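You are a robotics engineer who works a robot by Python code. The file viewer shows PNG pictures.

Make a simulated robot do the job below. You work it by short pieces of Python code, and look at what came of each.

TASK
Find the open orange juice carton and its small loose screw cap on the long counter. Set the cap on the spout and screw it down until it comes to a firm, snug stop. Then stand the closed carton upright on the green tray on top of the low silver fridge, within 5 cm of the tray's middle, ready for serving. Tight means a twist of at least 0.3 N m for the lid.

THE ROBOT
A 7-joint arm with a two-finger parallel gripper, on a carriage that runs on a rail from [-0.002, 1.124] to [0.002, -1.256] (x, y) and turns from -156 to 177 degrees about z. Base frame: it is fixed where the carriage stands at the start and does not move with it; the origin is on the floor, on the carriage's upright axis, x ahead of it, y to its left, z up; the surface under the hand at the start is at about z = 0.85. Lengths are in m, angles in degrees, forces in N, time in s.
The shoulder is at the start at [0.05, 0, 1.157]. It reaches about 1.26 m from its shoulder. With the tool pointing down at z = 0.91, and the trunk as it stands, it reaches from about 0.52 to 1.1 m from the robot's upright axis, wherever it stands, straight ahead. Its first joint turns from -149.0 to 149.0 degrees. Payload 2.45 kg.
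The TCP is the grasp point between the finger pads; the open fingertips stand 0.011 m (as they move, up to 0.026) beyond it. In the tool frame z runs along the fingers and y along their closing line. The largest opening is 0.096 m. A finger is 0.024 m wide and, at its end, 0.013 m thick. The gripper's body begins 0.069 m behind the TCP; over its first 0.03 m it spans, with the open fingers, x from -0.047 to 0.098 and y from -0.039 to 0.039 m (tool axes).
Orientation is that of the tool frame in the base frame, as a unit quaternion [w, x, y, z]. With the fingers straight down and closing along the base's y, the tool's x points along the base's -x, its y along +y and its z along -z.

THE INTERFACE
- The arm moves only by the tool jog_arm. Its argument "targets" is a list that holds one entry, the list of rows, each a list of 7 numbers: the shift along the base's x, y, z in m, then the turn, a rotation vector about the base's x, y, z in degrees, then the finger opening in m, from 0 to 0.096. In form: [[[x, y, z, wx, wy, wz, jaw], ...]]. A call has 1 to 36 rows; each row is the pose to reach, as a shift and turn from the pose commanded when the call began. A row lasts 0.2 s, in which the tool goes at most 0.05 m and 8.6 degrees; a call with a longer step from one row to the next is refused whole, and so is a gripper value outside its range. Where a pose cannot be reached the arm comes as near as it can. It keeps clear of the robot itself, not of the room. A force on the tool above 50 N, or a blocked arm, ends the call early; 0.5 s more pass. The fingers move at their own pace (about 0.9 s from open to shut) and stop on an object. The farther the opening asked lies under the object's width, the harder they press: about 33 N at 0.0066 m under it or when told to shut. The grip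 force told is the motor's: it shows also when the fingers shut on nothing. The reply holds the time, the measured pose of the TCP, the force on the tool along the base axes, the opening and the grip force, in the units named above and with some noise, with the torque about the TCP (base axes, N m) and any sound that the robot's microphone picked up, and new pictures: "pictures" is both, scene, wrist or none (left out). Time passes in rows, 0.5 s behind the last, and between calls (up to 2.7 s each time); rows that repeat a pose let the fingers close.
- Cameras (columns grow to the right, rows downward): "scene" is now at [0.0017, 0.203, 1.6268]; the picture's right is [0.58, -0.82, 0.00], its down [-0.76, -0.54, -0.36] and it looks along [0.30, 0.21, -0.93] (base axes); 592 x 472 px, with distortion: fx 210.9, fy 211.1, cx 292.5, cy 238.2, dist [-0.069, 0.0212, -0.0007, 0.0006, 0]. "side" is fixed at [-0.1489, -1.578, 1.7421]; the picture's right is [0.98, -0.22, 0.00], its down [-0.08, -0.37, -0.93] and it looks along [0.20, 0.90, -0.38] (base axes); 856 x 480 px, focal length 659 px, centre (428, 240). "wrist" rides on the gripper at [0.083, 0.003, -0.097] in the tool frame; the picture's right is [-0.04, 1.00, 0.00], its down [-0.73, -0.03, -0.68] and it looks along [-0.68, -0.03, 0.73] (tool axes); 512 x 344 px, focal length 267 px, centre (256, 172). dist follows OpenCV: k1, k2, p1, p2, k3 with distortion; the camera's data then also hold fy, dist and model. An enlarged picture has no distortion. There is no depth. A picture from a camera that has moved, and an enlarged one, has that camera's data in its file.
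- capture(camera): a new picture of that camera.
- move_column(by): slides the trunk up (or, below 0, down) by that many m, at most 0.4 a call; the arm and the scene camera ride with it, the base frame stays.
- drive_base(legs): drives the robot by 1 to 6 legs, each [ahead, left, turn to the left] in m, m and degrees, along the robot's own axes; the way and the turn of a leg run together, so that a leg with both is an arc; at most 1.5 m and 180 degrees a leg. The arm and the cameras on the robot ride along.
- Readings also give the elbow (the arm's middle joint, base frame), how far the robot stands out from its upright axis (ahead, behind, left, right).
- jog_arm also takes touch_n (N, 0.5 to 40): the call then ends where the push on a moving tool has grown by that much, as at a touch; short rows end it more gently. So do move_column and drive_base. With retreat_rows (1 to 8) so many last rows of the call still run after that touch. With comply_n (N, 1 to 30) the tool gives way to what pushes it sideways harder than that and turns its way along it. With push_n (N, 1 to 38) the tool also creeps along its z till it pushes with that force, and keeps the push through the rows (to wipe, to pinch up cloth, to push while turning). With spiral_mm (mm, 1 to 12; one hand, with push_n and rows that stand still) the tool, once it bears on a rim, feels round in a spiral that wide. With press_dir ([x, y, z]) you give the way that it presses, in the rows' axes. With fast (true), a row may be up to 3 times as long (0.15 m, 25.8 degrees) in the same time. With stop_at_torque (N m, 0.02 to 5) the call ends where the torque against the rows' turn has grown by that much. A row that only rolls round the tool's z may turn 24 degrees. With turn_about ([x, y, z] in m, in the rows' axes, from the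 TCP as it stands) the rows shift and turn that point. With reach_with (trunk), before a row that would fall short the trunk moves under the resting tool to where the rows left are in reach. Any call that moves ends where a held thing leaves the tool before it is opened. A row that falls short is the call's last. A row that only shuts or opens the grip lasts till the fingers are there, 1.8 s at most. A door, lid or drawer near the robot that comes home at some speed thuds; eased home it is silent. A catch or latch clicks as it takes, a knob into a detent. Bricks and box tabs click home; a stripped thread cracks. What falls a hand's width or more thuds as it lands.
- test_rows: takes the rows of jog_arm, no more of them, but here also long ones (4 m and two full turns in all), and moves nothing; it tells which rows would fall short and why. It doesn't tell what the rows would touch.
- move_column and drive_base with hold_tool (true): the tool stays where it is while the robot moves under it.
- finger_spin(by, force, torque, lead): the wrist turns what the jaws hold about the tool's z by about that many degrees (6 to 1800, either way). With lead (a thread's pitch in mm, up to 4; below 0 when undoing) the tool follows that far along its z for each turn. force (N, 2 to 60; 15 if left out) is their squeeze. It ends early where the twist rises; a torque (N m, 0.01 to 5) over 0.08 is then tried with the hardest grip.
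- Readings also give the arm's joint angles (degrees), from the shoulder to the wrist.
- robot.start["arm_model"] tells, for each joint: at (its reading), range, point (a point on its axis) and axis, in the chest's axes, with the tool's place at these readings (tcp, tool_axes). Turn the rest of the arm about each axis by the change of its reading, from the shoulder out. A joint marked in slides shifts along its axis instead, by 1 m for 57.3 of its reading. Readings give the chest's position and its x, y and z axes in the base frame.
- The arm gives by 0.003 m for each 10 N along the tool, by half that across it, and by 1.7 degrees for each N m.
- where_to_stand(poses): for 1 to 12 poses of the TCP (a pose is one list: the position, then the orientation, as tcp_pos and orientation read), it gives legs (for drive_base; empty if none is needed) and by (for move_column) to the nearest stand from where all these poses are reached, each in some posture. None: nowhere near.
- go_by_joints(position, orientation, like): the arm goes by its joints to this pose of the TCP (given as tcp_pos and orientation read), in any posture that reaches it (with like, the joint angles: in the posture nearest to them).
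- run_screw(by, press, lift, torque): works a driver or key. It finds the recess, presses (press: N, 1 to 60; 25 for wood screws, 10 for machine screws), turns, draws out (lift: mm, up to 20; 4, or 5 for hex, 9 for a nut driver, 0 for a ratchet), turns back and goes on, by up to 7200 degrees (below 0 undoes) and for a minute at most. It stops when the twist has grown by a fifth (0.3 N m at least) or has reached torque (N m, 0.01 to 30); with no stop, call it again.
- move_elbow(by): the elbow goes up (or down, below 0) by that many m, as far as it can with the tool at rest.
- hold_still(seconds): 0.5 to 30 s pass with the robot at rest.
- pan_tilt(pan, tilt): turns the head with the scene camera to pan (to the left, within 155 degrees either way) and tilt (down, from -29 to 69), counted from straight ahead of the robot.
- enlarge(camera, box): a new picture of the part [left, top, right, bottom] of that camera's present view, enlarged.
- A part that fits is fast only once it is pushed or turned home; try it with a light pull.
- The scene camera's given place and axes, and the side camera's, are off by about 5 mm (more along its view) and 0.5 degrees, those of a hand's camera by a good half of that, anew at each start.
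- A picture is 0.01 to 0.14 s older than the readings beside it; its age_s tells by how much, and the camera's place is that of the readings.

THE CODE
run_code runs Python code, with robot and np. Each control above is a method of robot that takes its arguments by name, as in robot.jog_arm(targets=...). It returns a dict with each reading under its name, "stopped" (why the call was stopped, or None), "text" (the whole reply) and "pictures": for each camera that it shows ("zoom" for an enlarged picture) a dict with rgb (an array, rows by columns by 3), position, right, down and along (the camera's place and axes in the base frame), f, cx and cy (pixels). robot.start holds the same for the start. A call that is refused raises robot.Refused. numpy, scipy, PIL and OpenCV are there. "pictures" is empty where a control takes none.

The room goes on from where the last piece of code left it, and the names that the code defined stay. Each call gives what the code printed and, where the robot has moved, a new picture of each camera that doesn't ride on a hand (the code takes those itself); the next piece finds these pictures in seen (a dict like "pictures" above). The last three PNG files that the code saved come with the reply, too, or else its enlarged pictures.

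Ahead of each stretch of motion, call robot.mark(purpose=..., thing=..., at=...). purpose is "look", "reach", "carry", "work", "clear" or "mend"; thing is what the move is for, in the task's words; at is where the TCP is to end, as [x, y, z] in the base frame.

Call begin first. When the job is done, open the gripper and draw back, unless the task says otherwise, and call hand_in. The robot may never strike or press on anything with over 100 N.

Request:
begin()

```text
The code runs in /workdir/runs/start0.
time: 0.0
tcp_pos: [0.6489, -0.1161, 1.2276]
orientation: [0.001, 0.0, 1.0, 0.0]
force: [-0.8, -0.8, 0.4]
torque: [-0.01, -0.01, -0.03]
finger_gap: 0.096
finger_force: 0.0
joint angles: [10.9, 115.3, 6.2, 6.2, 0.0, -115.2, -10.9]
elbow: [0.5624, -0.099, 1.4013]
trunk travel left (down, up): [-0.662, 0.048]
robot x, y, heading: [0.0043, 0.0029, 0.1]
stands out: [0.697, 0.218, 1.334, 1.467]
chest position: [-0.0002, -0.0004, 1.1566]
chest axes: [[1.0, 0.0, 0.0], [0.0, 1.0, 0.0], [0.0, 0.0, 1.0]]
head pan, tilt: [35.2, 68.8]
at 0 s; pictures: scene, side
```

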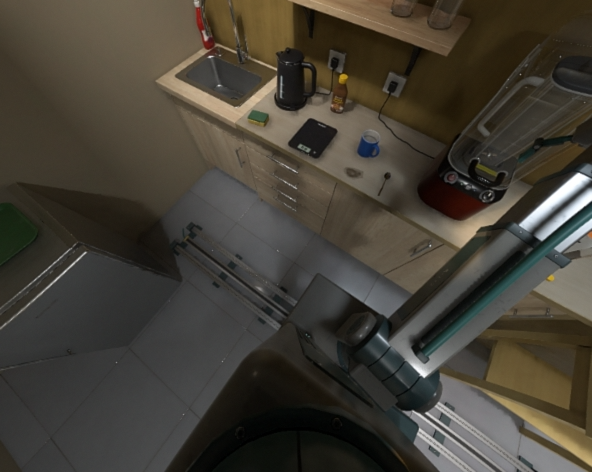

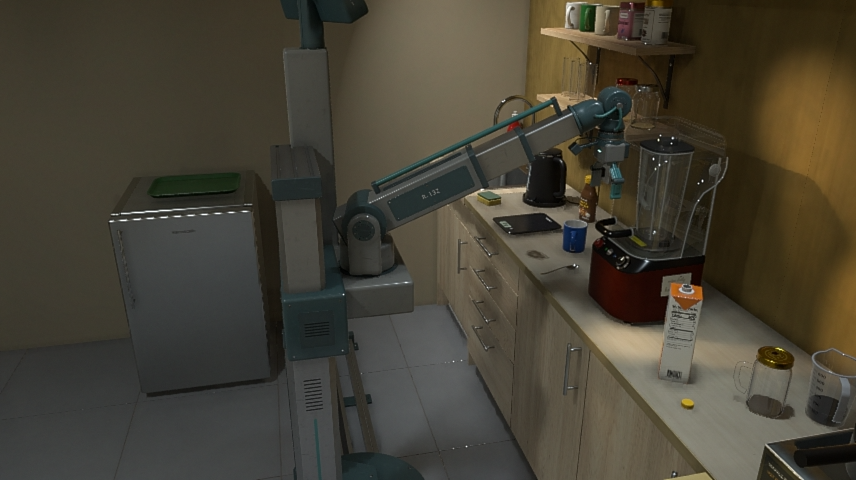

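```python
import json
for k,v in robot.start.items():
    if k!='pictures': print(k, v)
for k,v in robot.start['pictures'].items():
    print(k, {a:b for a,b in v.items() if a!='rgb'})
r=robot.enlarge(camera='side', box=[620,260,780,430]); zs=r['pictures']['zoom']
print({a:b for a,b in zs.items() if a!='rgb'}, zs['rgb'].shape)
r=robot.enlarge(camera='side', box=[100,140,280,240]); zt=r['pictures']['zoom']
```

```text
stopped None
text time: 0.0
tcp_pos: [0.6489, -0.1161, 1.2276]
orientation: [0.001, 0.0, 1.0, 0.0]
force: [-0.8, -0.8, 0.4]
torque: [-0.01, -0.01, -0.03]
finger_gap: 0.096
finger_force: 0.0
joint angles: [10.9, 115.3, 6.2, 6.2, 0.0, -115.2, -10.9]
elbow: [0.5624, -0.099, 1.4013]
trunk travel left (down, up): [-0.662, 0.048]
robot x, y, heading: [0.0043, 0.0029, 0.1]
stands out: [0.697, 0.218, 1.334, 1.467]
chest position: [-0.0002, -0.0004, 1.1566]
chest axes: [[1.0, 0.0, 0.0], [0.0, 1.0, 0.0], [0.0, 0.0, 1.0]]
head pan, tilt: [35.2, 68.8]
time 0.0
tcp_pos [0.6489, -0.1161, 1.2276]
orientation [0.001, 0.0, 1.0, 0.0]
force [-0.8, -0.8, 0.4]
torque [-0.01, -0.01, -0.03]
finger_gap 0.096
finger_force 0.0
joint angles [10.9, 115.3, 6.2, 6.2, 0.0, -115.2, -10.9]
elbow [0.5624, -0.099, 1.4013]
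trunk travel left (down, up) [-0.662, 0.048]
robot x, y, heading [0.0043, 0.0029, 0.1]
stands out [0.697, 0.218, 1.334, 1.467]
chest position [-0.0002, -0.0004, 1.1566]
chest axes [[1.0, 0.0, 0.0], [0.0, 1.0, 0.0], [0.0, 0.0, 1.0]]
head pan, tilt [35.2, 68.8]
arm_model {'at': [10.87, 115.27, 6.16, 6.16, -0.01, -115.16, -10.89], 'range': [[-147.0, 147.0], [38.0, 138.0], [0.0, 17.0], [0.0, 17.0], [-164.0, 164.0], [-115.0, 115.0], [-172.0, 172.0]], 'point': [[0.05, 0.0, -0.13], [0.05, 0.0, 0.0], [0.4474, -0.0763, 0.191], [0.5606, -0.0981, 0.2454], [0.5606, -0.0981, 0.2454], [0.6494, -0.1151, 0.2881], [0.6495, -0.1152, 0.2231]], 'axis': [[0.0, 0.0, -1.0], [-0.1886, -0.9821, 0.0], [0.8881, -0.1706, 0.4269], [0.8881, -0.1706, 0.4269], [0.8881, -0.1706, 0.4269], [-0.1887, -0.982, 0.0002], [0.0018, -0.0005, -1.0]], 'slides': [False, False, True, True, False, False, False], 'tcp': [0.6498, -0.1152, 0.0715], 'tool_axes': [[-1.0, -0.0002, -0.0018], [-0.0002, 1.0, -0.0005], [0.0018, -0.0005, -1.0]]}
scene {'position': array([0.0017, 0.203 , 1.6268]), 'right': array([ 0.5766, -0.817 ,  0.    ]), 'down': array([-0.7615, -0.5375, -0.3624]), 'along': array([ 0.296 ,  0.2089, -0.932 ]), 'f': 210.9, 'cx': 292.5, 'cy': 238.2, 'fy': 211.1, 'dist': array([-0.069 ,  0.0212, -0.0007,  0.0006,  0.    ]), 'model': 'radial', 'age_s': 0.113}
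wrist {'position': array([ 0.5672, -0.111 ,  1.3249]), 'right': array([ 0.0402,  0.9992, -0.    ]), 'down': array([ 0.7332, -0.0295,  0.6794]), 'along': array([ 0.6788, -0.0273, -0.7337]), 'f': 267.2, 'cx': 256.0, 'cy': 172.0, 'age_s': 0.13}
side {'position': array([-0.1489, -1.578 ,  1.7421]), 'right': array([ 0.9759, -0.218 ,  0.    ]), 'down': array([-0.0828, -0.3705, -0.9251]), 'along': array([ 0.2017,  0.9029, -0.3796]), 'f': 659.4, 'cx': 428.0, 'cy': 240.0, 'age_s': 0.119}
{'position': array([-0.1489, -1.578 ,  1.7421]), 'right': array([ 0.9759, -0.218 ,  0.    ]), 'down': array([-0.0828, -0.3705, -0.9251]), 'along': array([ 0.2017,  0.9029, -0.3796]), 'f': 1861.8, 'cx': -340.0, 'cy': -56.5, 'age_s': 0.119} (480, 856, 3)
at 0 s; pictures: 002_zoom.png, 003_zoom.png
```

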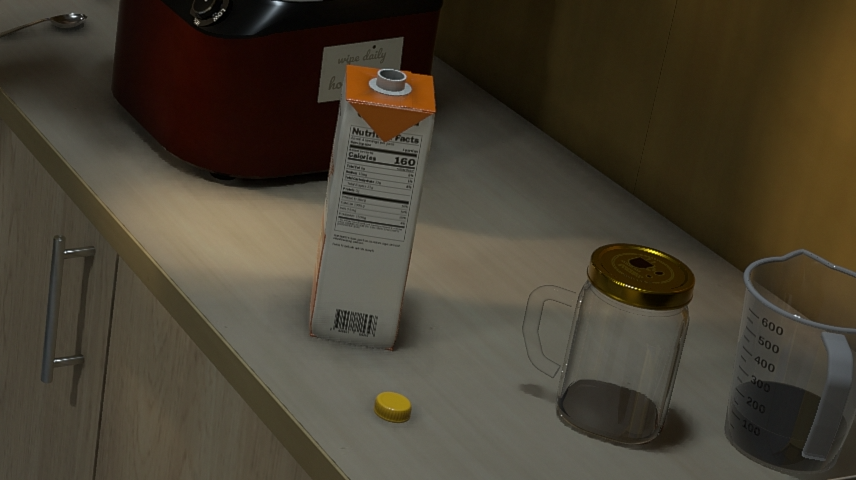

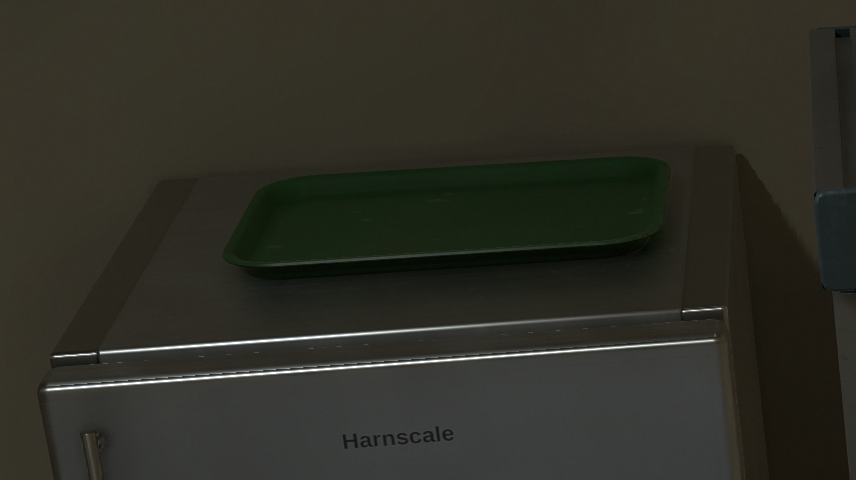

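```python
import cv2
from PIL import Image
from scipy.spatial.transform import Rotation as Rot
def ray(c,u,v):
    if 'dist' in c and c.get('dist') is not None and np.any(c['dist']):
        K=np.array([[c['f'],0,c['cx']],[0,c.get('fy',c['f']),c['cy']],[0,0,1]])
        p=cv2.undistortPointsIter(np.array([[[u,v]]],float),K,np.array(c['dist'],float),None,None,(3,100,1e-9))[0,0]
        x,y=p
    else:
        x=(u-c['cx'])/c['f']; y=(v-c['cy'])/c.get('fy',c['f'])
    d=np.array(c['along'])+x*np.array(c['right'])+y*np.array(c['down'])
    return np.array(c['position'],float), d/np.linalg.norm(d)
def onz(c,u,v,z):
    o,d=ray(c,u,v); return o+d*(z-o[2])/d[2]
def proj(c,P):
    q=np.array(P)-c['position']; z=q@c['along']; x=q@c['right']/z; y=q@c['down']/z
    if 'dist' in c and c.get('dist') is not None:
        k1,k2,p1,p2,k3=c['dist']; r2=x*x+y*y; s=1+k1*r2+k2*r2*r2+k3*r2**3
        x,y=x*s+2*p1*x*y+p2*(r2+2*x*x), y*s+p1*(r2+2*y*y)+2*p2*x*y
    return np.array([c['cx']+c['f']*x, c['cy']+c.get('fy',c['f'])*y]).T
def tri(obs):
    A=np.zeros((3,3));b=np.zeros(3);R=[]
    for c,u,v in obs:
        o,d=ray(c,u,v);M=np.eye(3)-np.outer(d,d);A+=M;b+=M@o;R.append((o,M))
    P=np.linalg.solve(A,b)
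    return P,[float(np.linalg.norm(M@(P-o))) for o,M in R]
def show(r):
    print(r['text'] if 'text' in r else r); print('stopped:',r.get('stopped'))
def save(c,name,gain=1.0,scale=1):
    im=c['rgb'] if isinstance(c,dict) else c
    im=(255*np.clip((im/255.)**(1/gain),0,1)).astype(np.uint8)
    if scale!=1: im=cv2.resize(im,None,fx=scale,fy=scale,interpolation=cv2.INTER_CUBIC)
    Image.fromarray(im).save(name)
np.set_printoptions(precision=4,suppress=True)
print('cap',onz(zs,393,408,0.857))
print('carton bottom',onz(zs,310,335,0.85),onz(zs,394,349,0.85))
for z in (1.04,1.06,1.08): print(onz(zs,391,75,z))
for z in (0.8,0.85,0.9): print('tray',onz(zt,450,215,z))
robot.mark(purpose='look',thing='orange juice carton and cap',at=robot.start['tcp_pos'])
r=robot.pan_tilt(pan=-48,tilt=42); show(r)
sc=r['pictures']['scene']; print({a:b for a,b in sc.items() if a!='rgb'})
```

```text
cap [ 0.6707 -0.5273  0.857 ]
carton bottom [ 0.6669 -0.4144  0.85  ] [ 0.7237 -0.4477  0.85  ]
[ 0.7648 -0.3296  1.04  ]
[ 0.7387 -0.3652  1.06  ]
[ 0.7127 -0.4007  1.08  ]
tray [-0.5754  1.5754  0.8   ]
tray [-0.5527  1.4081  0.85  ]
tray [-0.5301  1.2407  0.9   ]
time: 2.0
tcp_pos: [0.6489, -0.1161, 1.2277]
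orientation: [0.001, 0.0, 1.0, 0.0]
force: [-0.2, 0.2, 0.1]
torque: [0.02, 0.0, -0.01]
finger_gap: 0.096
finger_force: 0.1
joint angles: [10.9, 115.3, 6.2, 6.2, 0.0, -115.2, -10.9]
elbow: [0.5624, -0.099, 1.4013]
trunk travel left (down, up): [-0.662, 0.048]
robot x, y, heading: [0.0043, 0.0029, 0.1]
stands out: [0.697, 0.218, 1.334, 1.467]
chest position: [-0.0002, -0.0004, 1.1566]
chest axes: [[1.0, 0.0, 0.0], [0.0, 1.0, 0.0], [0.0, 0.0, 1.0]]
head pan, tilt: [-48.0, 41.9]
stopped: None
{'position': array([0.0128, 0.1059, 1.6611]), 'right': array([-0.7426, -0.6697,  0.    ]), 'down': array([-0.4473,  0.496 , -0.7442]), 'along': array([ 0.4984, -0.5527, -0.6679]), 'f': 210.9, 'cx': 292.5, 'cy': 238.2, 'fy': 211.1, 'dist': array([-0.069 ,  0.0212, -0.0007,  0.0006,  0.    ]), 'model': 'radial', 'age_s': 0.119}
at 2 s; pictures: scene, side
```

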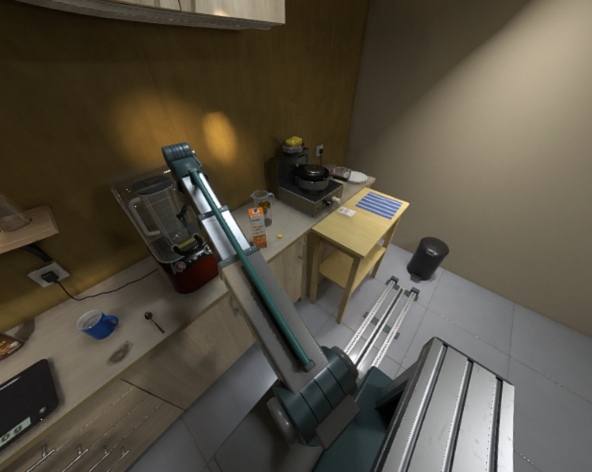

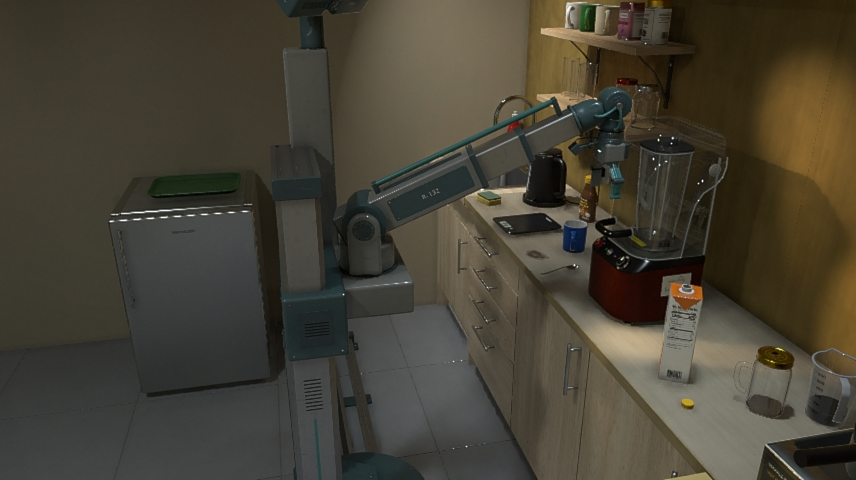

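```python
r=robot.enlarge(camera='scene', box=[225,190,305,260]); z1=r['pictures']['zoom']; save(z1,'a.png',1.2,2)
r=robot.enlarge(camera='side', box=[660,270,720,330]); z2=r['pictures']['zoom']; save(z2,'b.png',1.3)
r=robot.enlarge(camera='side', box=[650,355,710,415]); z3=r['pictures']['zoom']; save(z3,'c.png',1.3)
for z in (z1,z2,z3): print({a:b for a,b in z.items() if a!='rgb'}, z['rgb'].shape)
```

```text
{'position': array([0.0128, 0.1059, 1.6611]), 'right': array([-0.7426, -0.6697,  0.    ]), 'down': array([-0.4473,  0.496 , -0.7442]), 'along': array([ 0.4984, -0.5527, -0.6679]), 'f': 1421.8, 'cx': 483.6, 'cy': 327.9, 'age_s': 0.119} (476, 592, 3)
{'position': array([-0.1489, -1.578 ,  1.7421]), 'right': array([ 0.9759, -0.218 ,  0.    ]), 'down': array([-0.0828, -0.3705, -0.9251]), 'along': array([ 0.2017,  0.9029, -0.3796]), 'f': 5275.2, 'cx': -1668.0, 'cy': -240.0, 'age_s': 0.126} (480, 856, 3)
{'position': array([-0.1489, -1.578 ,  1.7421]), 'right': array([ 0.9759, -0.218 ,  0.    ]), 'down': array([-0.0828, -0.3705, -0.9251]), 'along': array([ 0.2017,  0.9029, -0.3796]), 'f': 5275.2, 'cx': -1588.0, 'cy': -920.0, 'age_s': 0.126} (480, 856, 3)
at 2 s; pictures: a.png, b.png, c.png
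```

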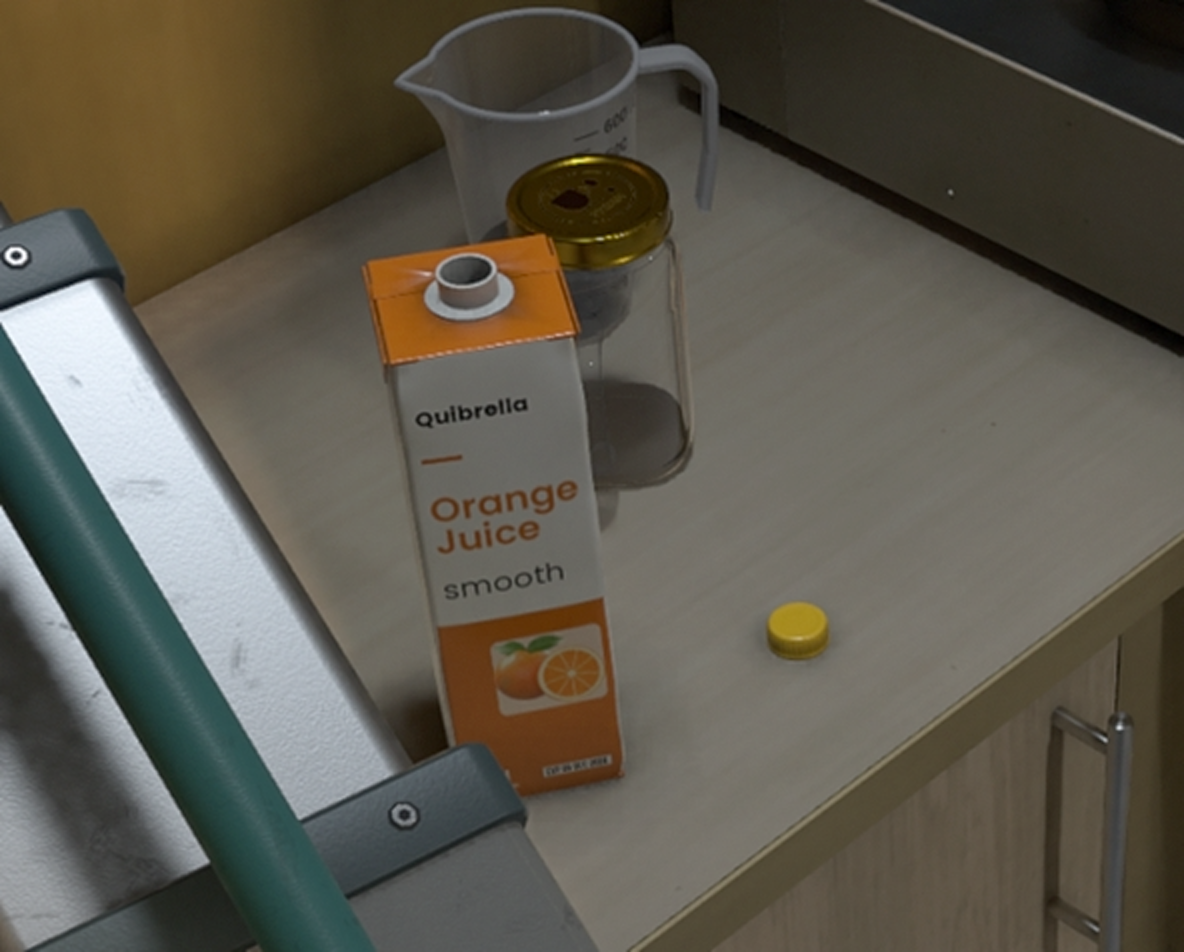

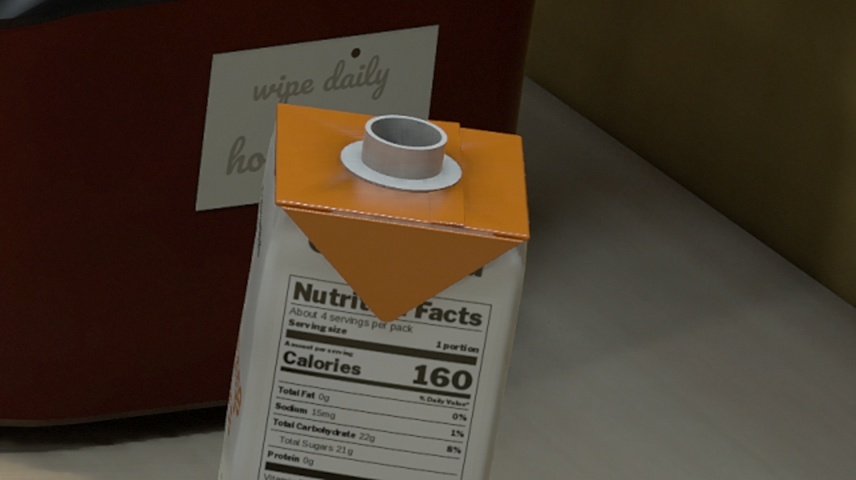

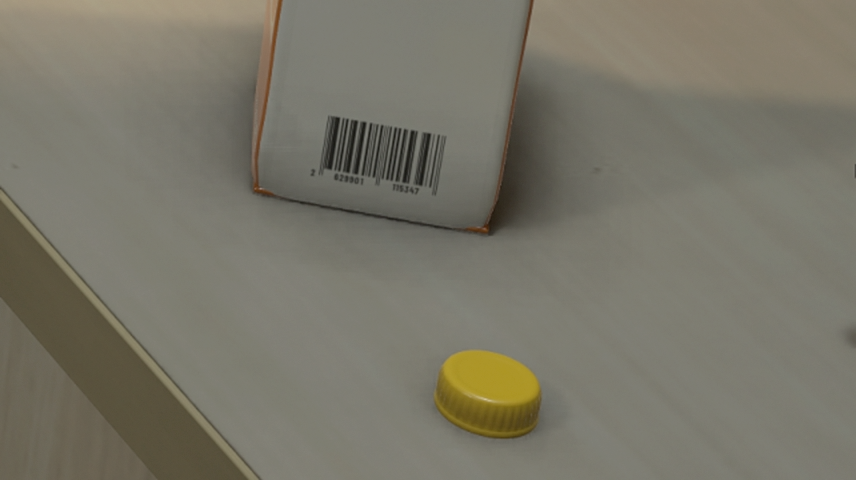

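```python
pts={'spout':[(z1,466.5/2,270/2),(z2,406,132)],'cap':[(z1,798/2,622/2),(z3,490,376)],
'A':[(z1,363/2,264/2),(z2,521,136)],'B':[(z1,549/2,234/2),(z2,529,238)],'C':[(z1,580/2,333/2),(z2,276,203)],'D':[(z1,386/2,364/2),(z2,278,104)],
'Cb':[(z1,623/2,777/2),(z3,255,192)],'flange':[(z1,470/2,294/2),(z2,401,164)]}
PP={}
for k,o in pts.items():
    PP[k],e=tri(o); print(k,PP[k],e)
for a,b in ('AB','BC','CD','DA'):
    d=PP[b]-PP[a]; print(a,b,np.linalg.norm(d),np.degrees(np.arctan2(d[1],d[0])),d)
d=(PP['cap']-z3['position']); print('cap dia',107/5275*(d@z3['along'])*0.94, 62/2/1421.8*((PP['cap']-z1['position'])@z1['along']))
print('spout dia', 63/2/1421.8*((PP['spout']-z1['position'])@z1['along']))
print('jar lid', tri([(z1,588/2,197/2),(zs,642,267)]))
print('jug top', tri([(z1,535/2,62/2),(zs,812,292)]))
print('blender', onz(zs,230,180,0.85), onz(zs,120,105,0.86))
print('edge', onz(zs,5,90,0.85), onz(zs,350,475,0.85))
w=robot.capture(camera='wrist')['pictures']['wrist']; save(w,'w.png',1.2,2)
r=robot.enlarge(camera='side', box=[540,70,680,210]); save(r['pictures']['zoom'],'g.png',1.4)
r=robot.enlarge(camera='scene', box=[230,120,450,330]); zz=r['pictures']['zoom']; save(zz,'t.png',1.2,2)
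```

```text
spout [ 0.7124 -0.4041  1.0836] [0.002016510034110702, 0.002016510034110919]
cap [ 0.6752 -0.5226  0.8612] [0.002041200439020377, 0.002041200439020379]
A [ 0.7586 -0.3922  1.0714] [0.0018376339201743427, 0.0018376339201746261]
B [ 0.7221 -0.4504  1.0722] [0.0016722781217892262, 0.0016722781217891683]
C [ 0.6666 -0.4157  1.0719] [0.0019363221188624783, 0.0019363221188624963]
D [ 0.7029 -0.3578  1.0715] [0.0023776017041320617, 0.0023776017041321146]
Cb [ 0.669  -0.4148  0.8508] [0.0023918105203146033, 0.0023918105203145717]
flange [ 0.7124 -0.4041  1.0734] [0.0018649058648181774, 0.0018649058648184669]
A B 0.06864121750329145 -122.04454395753952 [-0.0364 -0.0582  0.0008]
B C 0.06550727183328676 148.00074786681796 [-0.0556  0.0347 -0.0002]
C D 0.06833214631725151 57.851825335617335 [ 0.0364  0.0579 -0.0005]
D A 0.06538438561016695 -31.73060481683859 [ 0.0556 -0.0344 -0.0001]
cap dia 0.027714990199841274 0.02642105374979146
spout dia 0.02251641759545449
jar lid (array([ 0.8366, -0.5633,  0.9854]), [0.0013787169205778675, 0.0013787169205778558])
jug top (array([ 0.935 , -0.6209,  0.9871]), [0.0027128287525850668, 0.0027128287525848946])
blender [ 0.7304 -0.1619  0.85  ] [ 0.6868 -0.011   0.86  ]
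edge [0.5926 0.0653 0.85  ] [ 0.5991 -0.5852  0.85  ]
at 2 s; pictures: w.png, g.png, t.png
```

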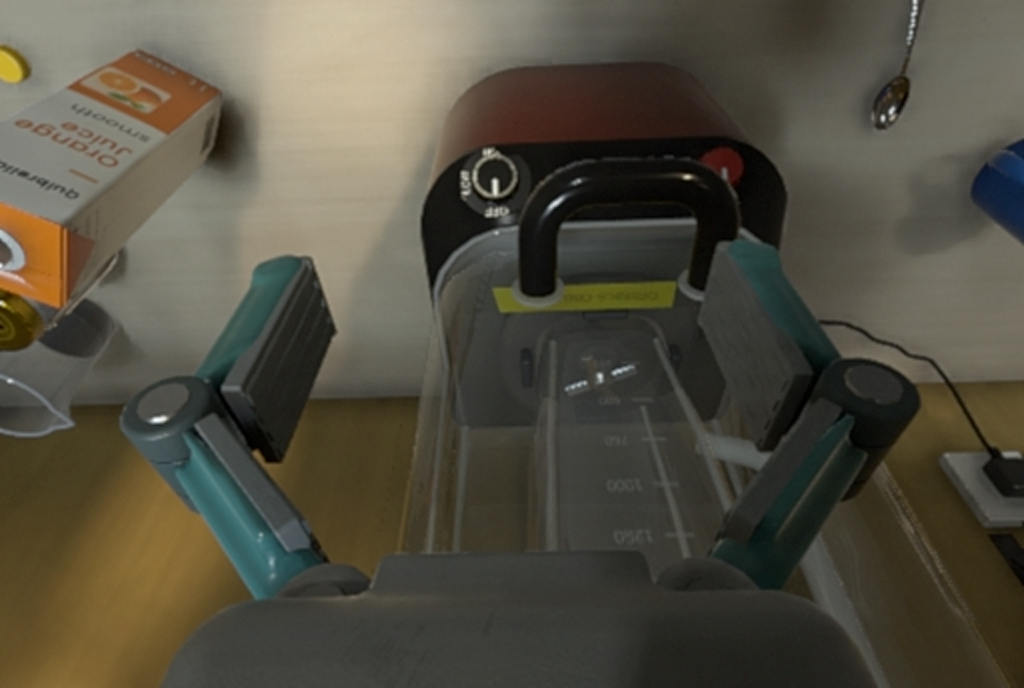

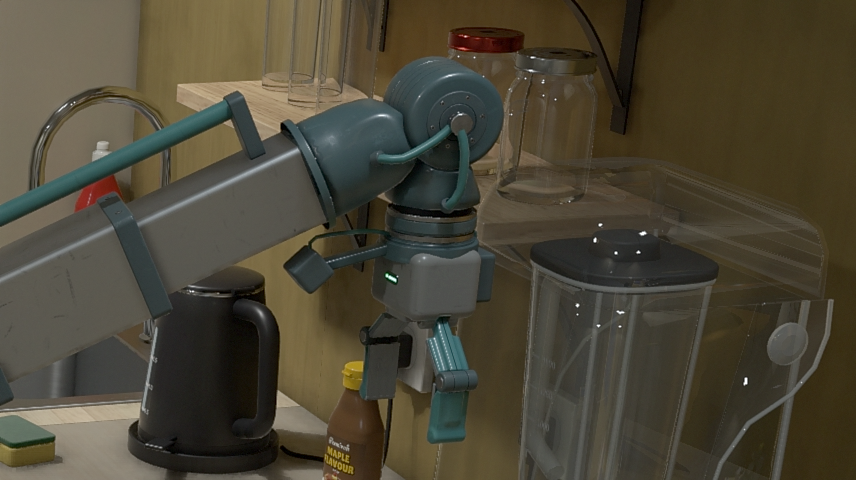

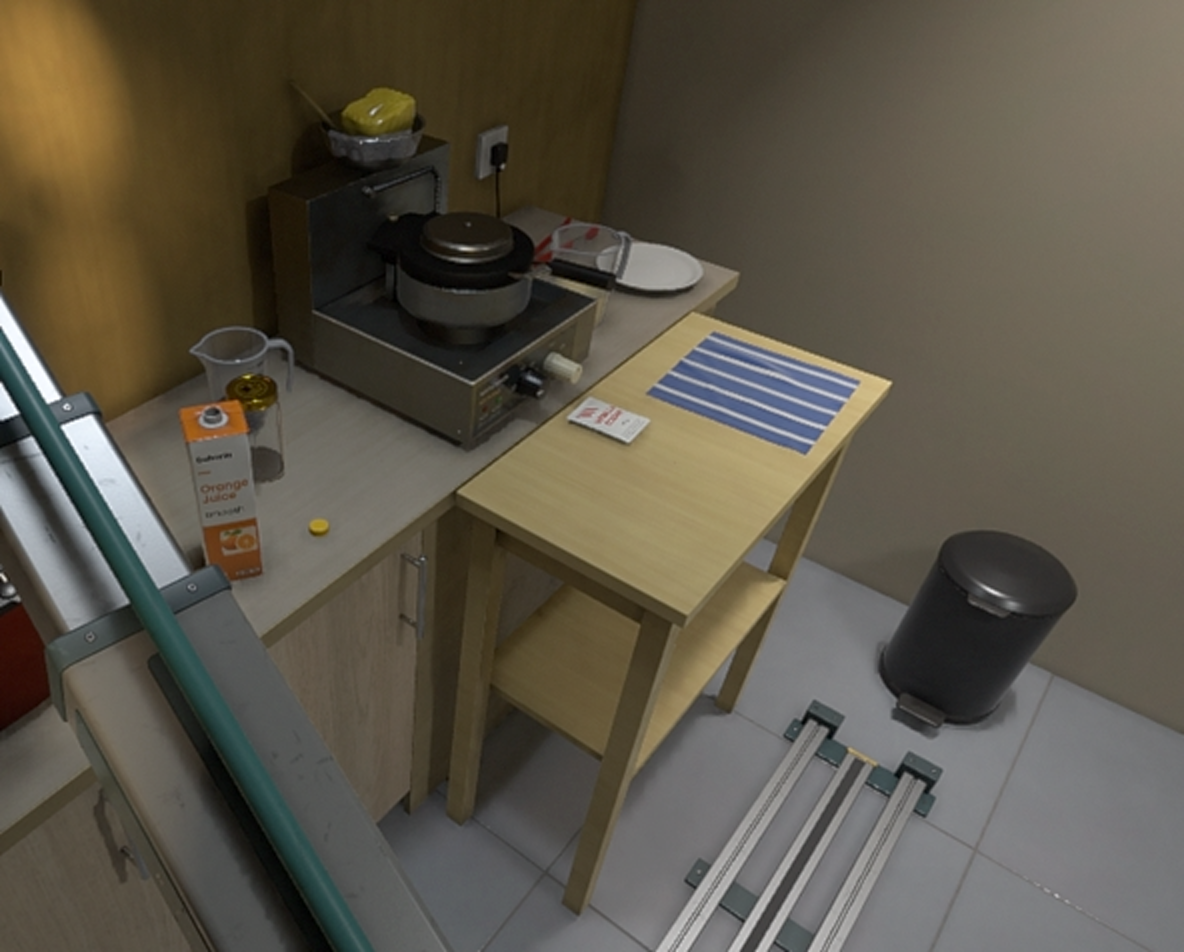

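```python
from scipy.interpolate import BSpline
def Rq(q): return Rot.from_quat([q[1],q[2],q[3],q[0]])
R0=Rq([0,0,1,0])
def yaw_of(r):
    m=(Rq(r['orientation'])*R0.inv()).as_matrix(); return np.degrees(np.arctan2(m[1,0],m[0,0]))
def quat_yaw(y):
    q=(Rot.from_euler('z',y,degrees=True)*R0).as_quat(); return [q[3],q[0],q[1],q[2]]
def smooth(ctrl,vmax=0.04,wmax=7.5,nmin=3):
    # ctrl: rows of x,y,z,yaw,jaw ; B-spline through the ends, eased
    C=np.array(ctrl,float); k=min(2,len(C)-1); n=len(C)
    t=np.r_[np.zeros(k),np.linspace(0,1,n-k+1),np.ones(k)]
    S=BSpline(t,C,k)(np.linspace(0,1,2001))
    d=np.maximum(np.linalg.norm(np.diff(S[:,:3],axis=0),axis=1)/vmax,np.abs(np.diff(S[:,3]))/wmax)+1e-9
    s=np.r_[0,np.cumsum(d)]; L=s[-1]
    N=nmin
    while True:
        i=np.arange(N)+0.5; v=np.minimum(1,np.minimum(i/2.0,(N-i)/2.5))
        if v.sum()>=L: break
        N+=1
    ss=np.cumsum(v)/v.sum()*L
    return np.array([np.interp(ss,s,S[:,j]) for j in range(5)]).T
def torows(W,c0):
    out=[]
    for w in W:
        dy=w[3]-c0[3]
        out.append([float(w[0]-c0[0]),float(w[1]-c0[1]),float(w[2]-c0[2]),0.,0.,float(dy),float(np.clip(w[4],0,0.096))])
    return out
def brief(r):
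    print('t',r['time'],'tcp',r['tcp_pos'],'yaw %.1f'%yaw_of(r),'q',r['orientation'],'F',r['force'],'T',r['torque'],'gap',r['finger_gap'],r['finger_force'],'J',r['joint angles'],'stopped',r['stopped'])
cur=np.array([0.6489,-0.1161,1.2277,0,0.096])
ctrl=[cur,[0.652,-0.35,1.20,30,0.07],[0.672,-0.53,1.17,58,0.05],[0.674,-0.524,1.05,58,0.05],[0.674,-0.524,0.915,58,0.05]]
W=smooth(ctrl); print(W)
rows=torows(W,cur)
print(robot.test_rows(targets=[rows])['text'])
```

```text
[[ 0.649  -0.1257  1.2266  1.233   0.0949]
 [ 0.6495 -0.1545  1.2231  4.9449  0.0917]
 [ 0.6502 -0.1929  1.2185  9.9274  0.0875]
 [ 0.6511 -0.2313  1.2137 14.9548  0.0832]
 [ 0.6521 -0.2697  1.2089 20.0372  0.0789]
 [ 0.6535 -0.308   1.204  25.1888  0.0747]
 [ 0.6552 -0.3464  1.1988 30.4316  0.0704]
 [ 0.6573 -0.3846  1.1935 35.8022  0.0662]
 [ 0.6603 -0.4228  1.1878 41.3718  0.0619]
 [ 0.6643 -0.4606  1.1807 47.208   0.0577]
 [ 0.6684 -0.4962  1.1664 52.8071  0.0537]
 [ 0.6718 -0.5221  1.1387 57.0159  0.0507]
 [ 0.6731 -0.5266  1.1007 58.      0.05  ]
 [ 0.6736 -0.5253  1.062  58.      0.05  ]
 [ 0.6738 -0.5246  1.0233 58.      0.05  ]
 [ 0.6739 -0.5242  0.9846 58.      0.05  ]
 [ 0.674  -0.524   0.946  58.      0.05  ]
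 [ 0.674  -0.524   0.9227 58.      0.05  ]
 [ 0.674  -0.524   0.915  58.      0.05  ]]
every row is in reach
at 2 s; pictures: scene, side
```

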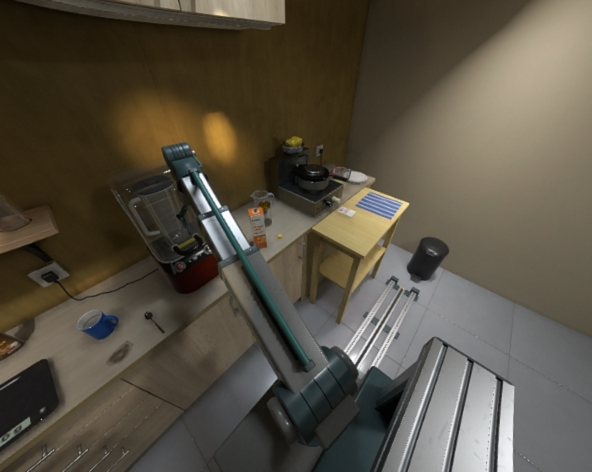

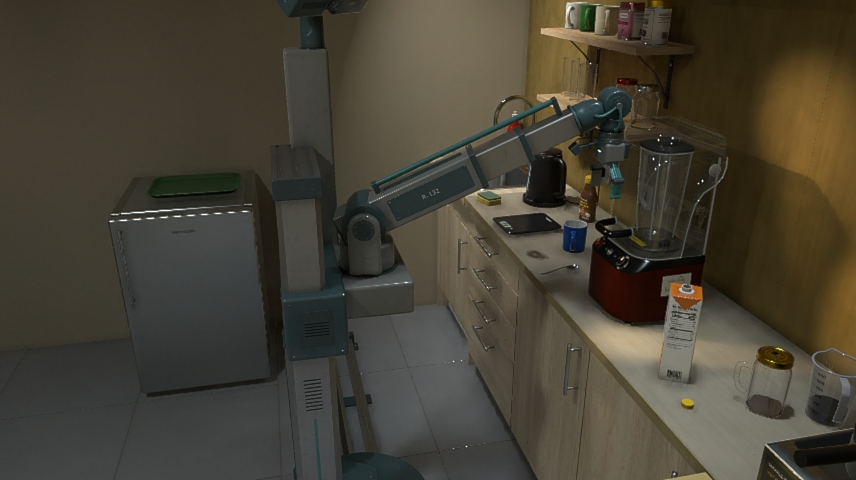

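```python
robot.mark(purpose='reach',thing='screw cap',at=[0.674,-0.524,0.878])
r=robot.jog_arm(targets=[rows],pictures='wrist'); brief(r); cur=W[-1].copy(); r1=r
w1=r['pictures']['wrist']; save(w1,'w.png',1.2,2); print({a:b for a,b in w1.items() if a!='rgb'})
s1=robot.enlarge(camera='side', box=[645,335,725,415])['pictures']['zoom']; save(s1,'s.png',1.4)
print(proj(w1,PP['cap'])*2, proj(s1,r['tcp_pos']))
```

```text
t 6.2 tcp [0.6754, -0.5239, 0.9137] yaw 58.2 q [0.003, -0.486, 0.874, 0.001] F [-0.2, -0.3, -0.3] T [-0.01, 0.02, 0.03] gap 0.0501 0.1 J [40.1, 88.2, 10.2, 10.2, 0.3, -88.2, -98.3] stopped None
{'position': array([ 0.6291, -0.5916,  1.0123]), 'right': array([-0.8283,  0.5602, -0.0001]), 'down': array([0.4093, 0.6052, 0.6827]), 'along': array([ 0.3826,  0.5654, -0.7306]), 'f': 267.2, 'cx': 256.0, 'cy': 172.0, 'age_s': 0.117}
[513.5884 207.8202] [473.1256 279.4548]
at 6 s; pictures: scene, side, w.png, s.png
```

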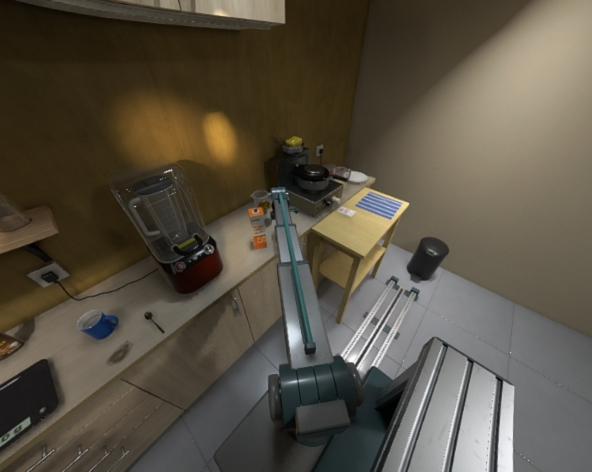

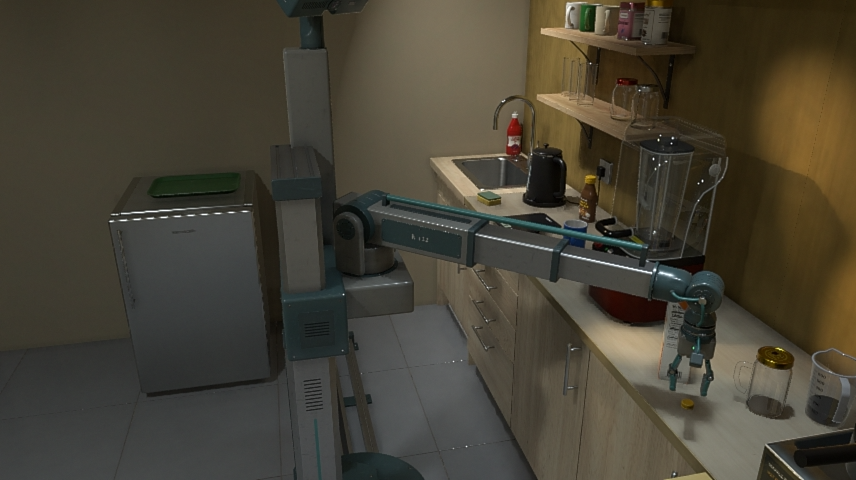

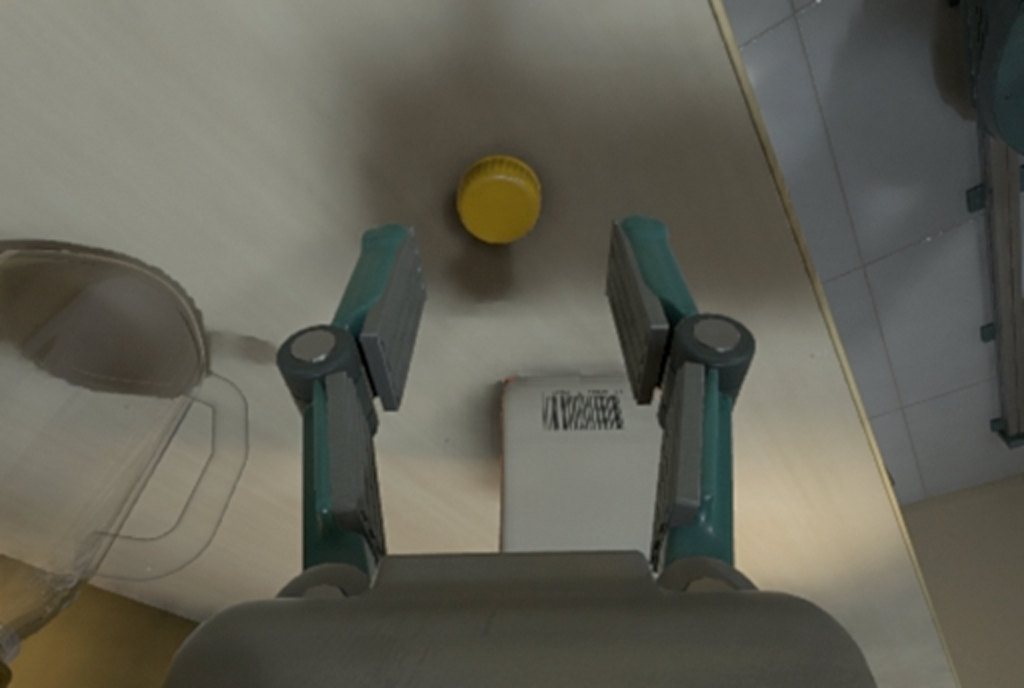

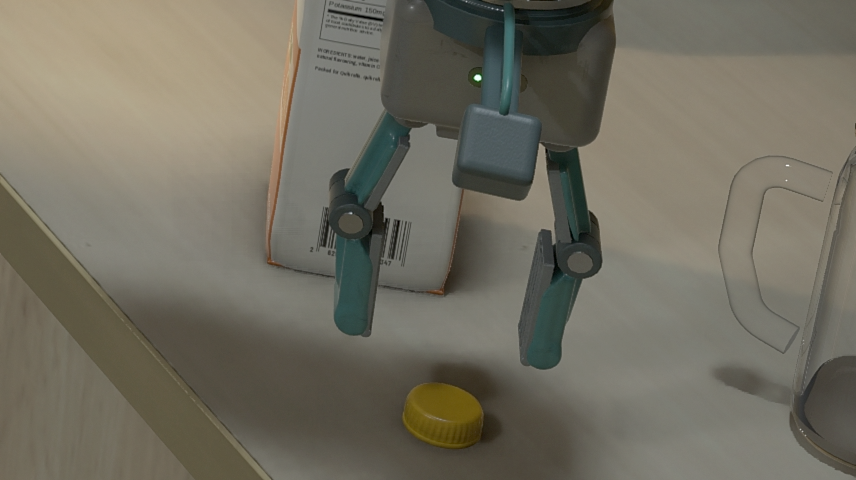

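```python
w1z=robot.enlarge(camera='wrist', box=[160,70,360,210])['pictures']['zoom']; save(w1z,'w.png',1.5,2.5); print({a:b for a,b in w1z.items() if a!='rgb'},w1z['rgb'].shape)
s1z=robot.enlarge(camera='side', box=[660,372,720,412])['pictures']['zoom']; save(s1z,'s.png',1.5,1.5); print({a:b for a,b in s1z.items() if a!='rgb'})
```

```text
{'position': array([ 0.6291, -0.5916,  1.0123]), 'right': array([-0.8283,  0.5602, -0.0001]), 'down': array([0.4093, 0.6052, 0.6827]), 'along': array([ 0.3826,  0.5654, -0.7306]), 'f': 656.5, 'cx': 246.2, 'cy': 250.6, 'age_s': 0.117} (344, 512, 3)
{'position': array([-0.1489, -1.578 ,  1.7421]), 'right': array([ 0.9759, -0.218 ,  0.    ]), 'down': array([-0.0828, -0.3705, -0.9251]), 'along': array([ 0.2017,  0.9029, -0.3796]), 'f': 7912.7, 'cx': -2716.0, 'cy': -1584.0, 'age_s': 0.107}
at 6 s; pictures: w.png, s.png
```

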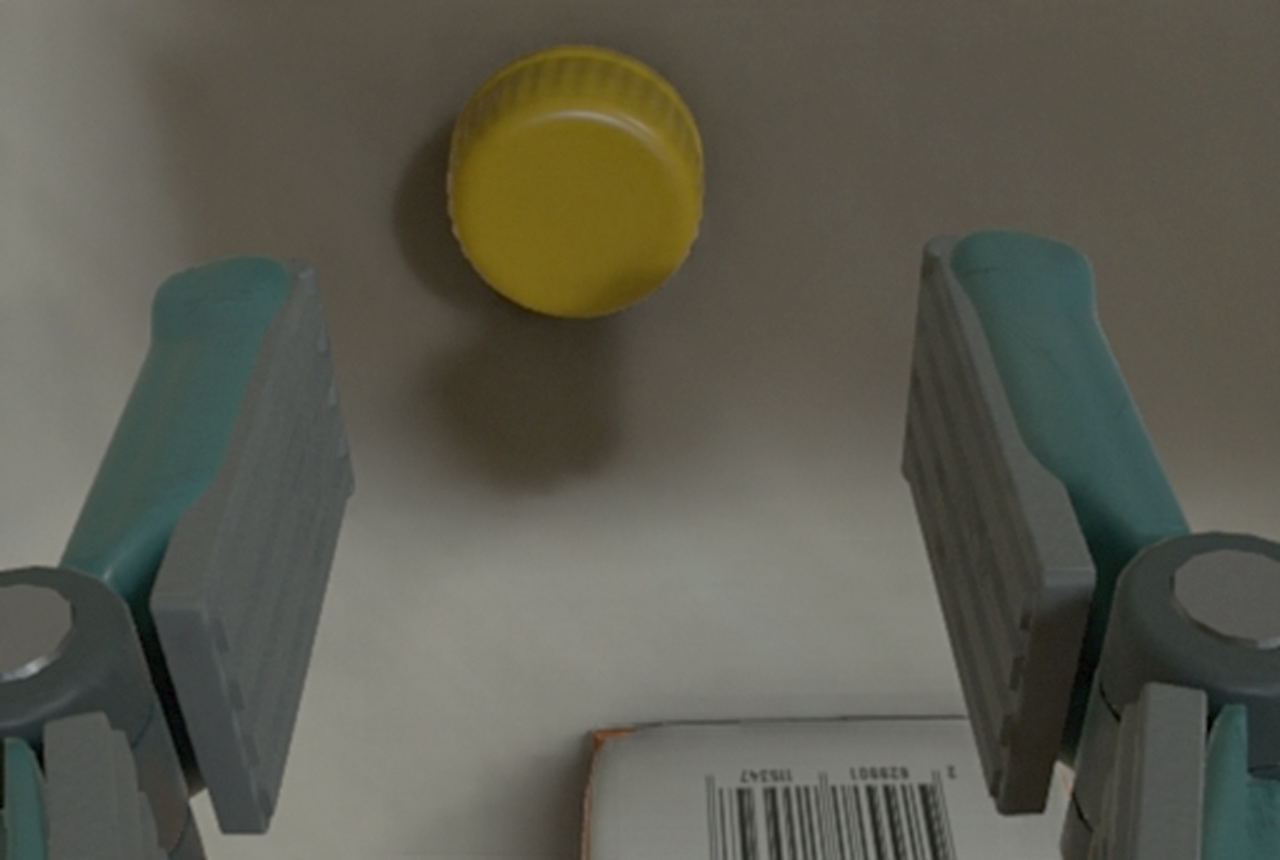

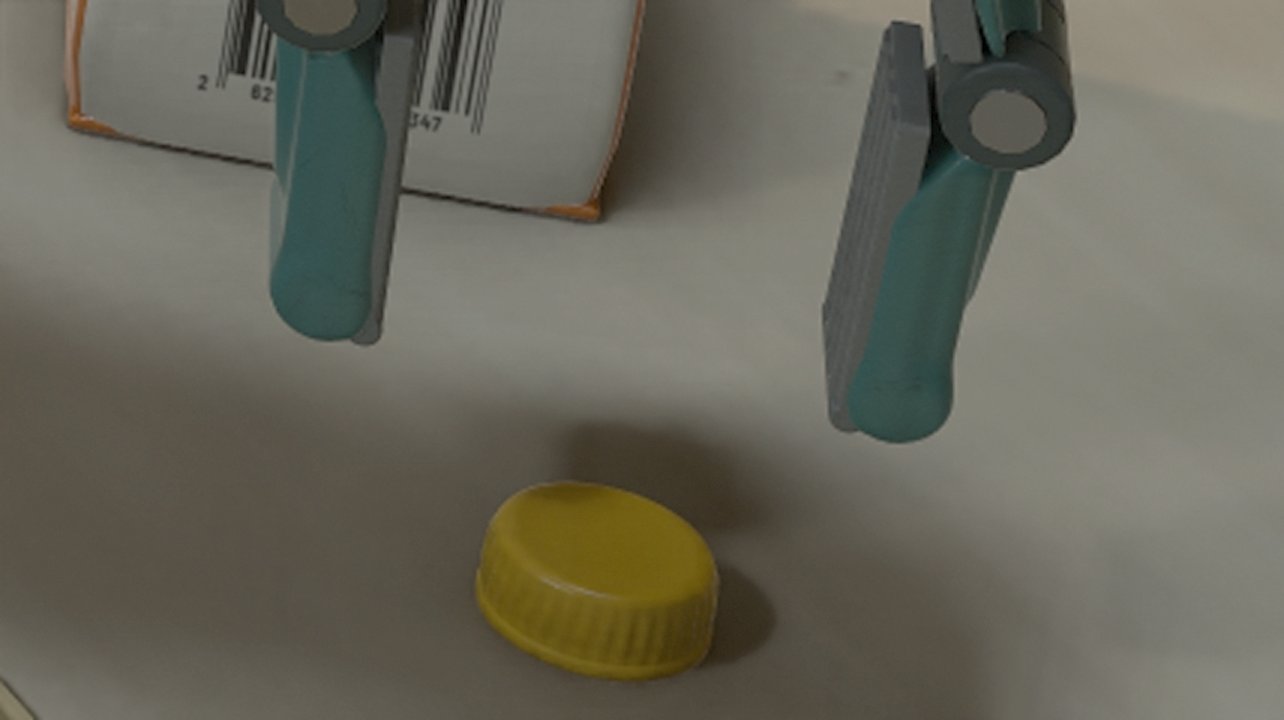

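```python
from scipy.optimize import least_squares
def toolpose(r): return np.array(r['tcp_pos']), Rq(r['orientation']).as_matrix()
def corr(c,dp,dw):
    c2=dict(c); Rm=Rot.from_rotvec(dw).as_matrix(); c2['position']=np.array(c['position'])+dp
    for k in('right','down','along'): c2[k]=Rm@np.array(c[k])
    return c2
T1,M1=toolpose(r1)
obsw={(1,-1,0):(314,266),(-1,-1,0):(354,488),(1,-1,1):(205,606),(-1,-1,1):(266,830),(1,1,0):(924,241),(-1,1,0):(902,470),(1,1,1):(1043,580),(-1,1,1):(1000,812)}
obss={(1,-1,0):(830,430),(-1,-1,0):(822,312),(1,-1,1):(894,122),(-1,-1,1):(888,22),(1,1,0):(381,345)}
def res(p):
    hw,tz,L=p[:3]; cw=corr(w1z,M1@p[3:6],M1@p[6:9]); cs=corr(s1z,p[9:12],p[12:15]); cap=p[15:18]; Bb=p[18:21]
    c1=corr(z1,p[21:24],p[24:27]); c2=corr(z2,p[9:12],p[12:15]); sp=p[27:30]
    o=[]
    for ob,c,s,sg in((obsw,cw,2.5,2.0),(obss,cs,1.5,3.0)):
        for (a,b,t),uv in ob.items():
            P=T1+M1@np.array([a*hw,b*0.02505,tz-t*L]); o+=list((proj(c,P)-np.array(uv)/s)/sg)
    o+=list((proj(cw,cap)-np.array([576,212])/2.5)/1.5)+list((proj(cs,cap)-np.array([602,541])/1.5)/2)+list((proj(c1,cap)-np.array([798,622])/2)/0.7)
    o+=list((proj(cw,Bb)-np.array([592,730])/2.5)/1.5)+list((proj(cs,Bb)-np.array([601,222])/1.5)/2)
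    o+=list((proj(c1,sp)-np.array([466.5,270])/2)/0.7)+list((proj(c2,sp)-np.array([406,132]))/1.5)
    o+=list(p[3:6]/0.002)+list(p[6:9]/0.004)+list(p[9:12]/0.004)+list(p[12:15]/0.006)+list(p[21:24]/0.004)+list(p[24:27]/0.006)+[(tz-0.023)/0.0015]
    return np.array(o)
p0=np.zeros(30); p0[:3]=[0.011,0.023,0.038]; p0[15:18]=PP['cap']; p0[18:21]=[0.722,-0.45,0.85]; p0[27:30]=PP['spout']
sol=least_squares(res,p0,x_scale=0.001); p=sol.x; print(p.reshape(-1,3)); print(np.round(sol.fun,1))
cal=p.copy()
print('cap in tool',M1.T@(p[15:18]-T1), 'Bb in tool',M1.T@(p[18:21]-T1))
```

```text
[[ 0.0111  0.0211  0.0419]
 [-0.0039 -0.0015  0.0026]
 [-0.0027  0.0053 -0.0012]
 [ 0.0008  0.003  -0.0012]
 [-0.001  -0.0035 -0.0031]
 [ 0.6807 -0.5236  0.8604]
 [ 0.7262 -0.4547  0.8535]
 [ 0.0005 -0.0003 -0.0015]
 [-0.0005 -0.001   0.0018]
 [ 0.7176 -0.405   1.0828]]
[-1.5 -1.2 -1.4 -1.6  1.8  0.   2.3  2.   1.3 -0.6  1.2 -1.6 -2.5  0.2
 -2.3  1.7  0.1 -2.   0.5  1.1 -1.6  1.  -1.8  0.8  1.5 -1.3  0.6  0.1
  0.4  0.3 -0.2 -0.3  0.6  0.2  0.4  0.2  0.1  0.2  0.1 -0.2 -1.9 -0.8
  1.3 -0.7  1.3 -0.3  0.2  0.8 -0.3 -0.2 -0.6 -0.5  0.1 -0.1 -0.4 -0.1
 -0.2  0.3 -1.2]
cap in tool [-0.0028 -0.0043  0.0533] Bb in tool [-0.0852 -0.0065  0.0607]
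at 6 s; pictures: none, as the robot has not moved
```

```python
tgt=np.array([0.6790,-0.5243,0.8815,58,0.036])
W=smooth([cur,[tgt[0],tgt[1],0.90,58,0.042],tgt],vmax=0.012); rows=torows(W,cur)
robot.mark(purpose='reach',thing='screw cap',at=[0.680,-0.5243,0.879])
r=robot.jog_arm(targets=[rows]); brief(r); cur=W[-1].copy(); r2=r
w2z=robot.enlarge(camera='wrist', box=[180,85,340,195])['pictures']['zoom']; save(w2z,'w.png',1.5,2.5)
s2z=robot.enlarge(camera='side', box=[665,382,715,416])['pictures']['zoom']; save(s2z,'s.png',1.5,1.5)
```

```text
t 7.9 tcp [0.6812, -0.5254, 0.8821] yaw 58.2 q [0.003, -0.486, 0.874, 0.001] F [0.0, -0.3, 0.7] T [-0.03, 0.0, -0.01] gap 0.0352 0.1 J [39.8, 85.9, 10.4, 10.4, 0.3, -85.8, -98.1] stopped None
at 8 s; pictures: scene, side, w.png, s.png
```

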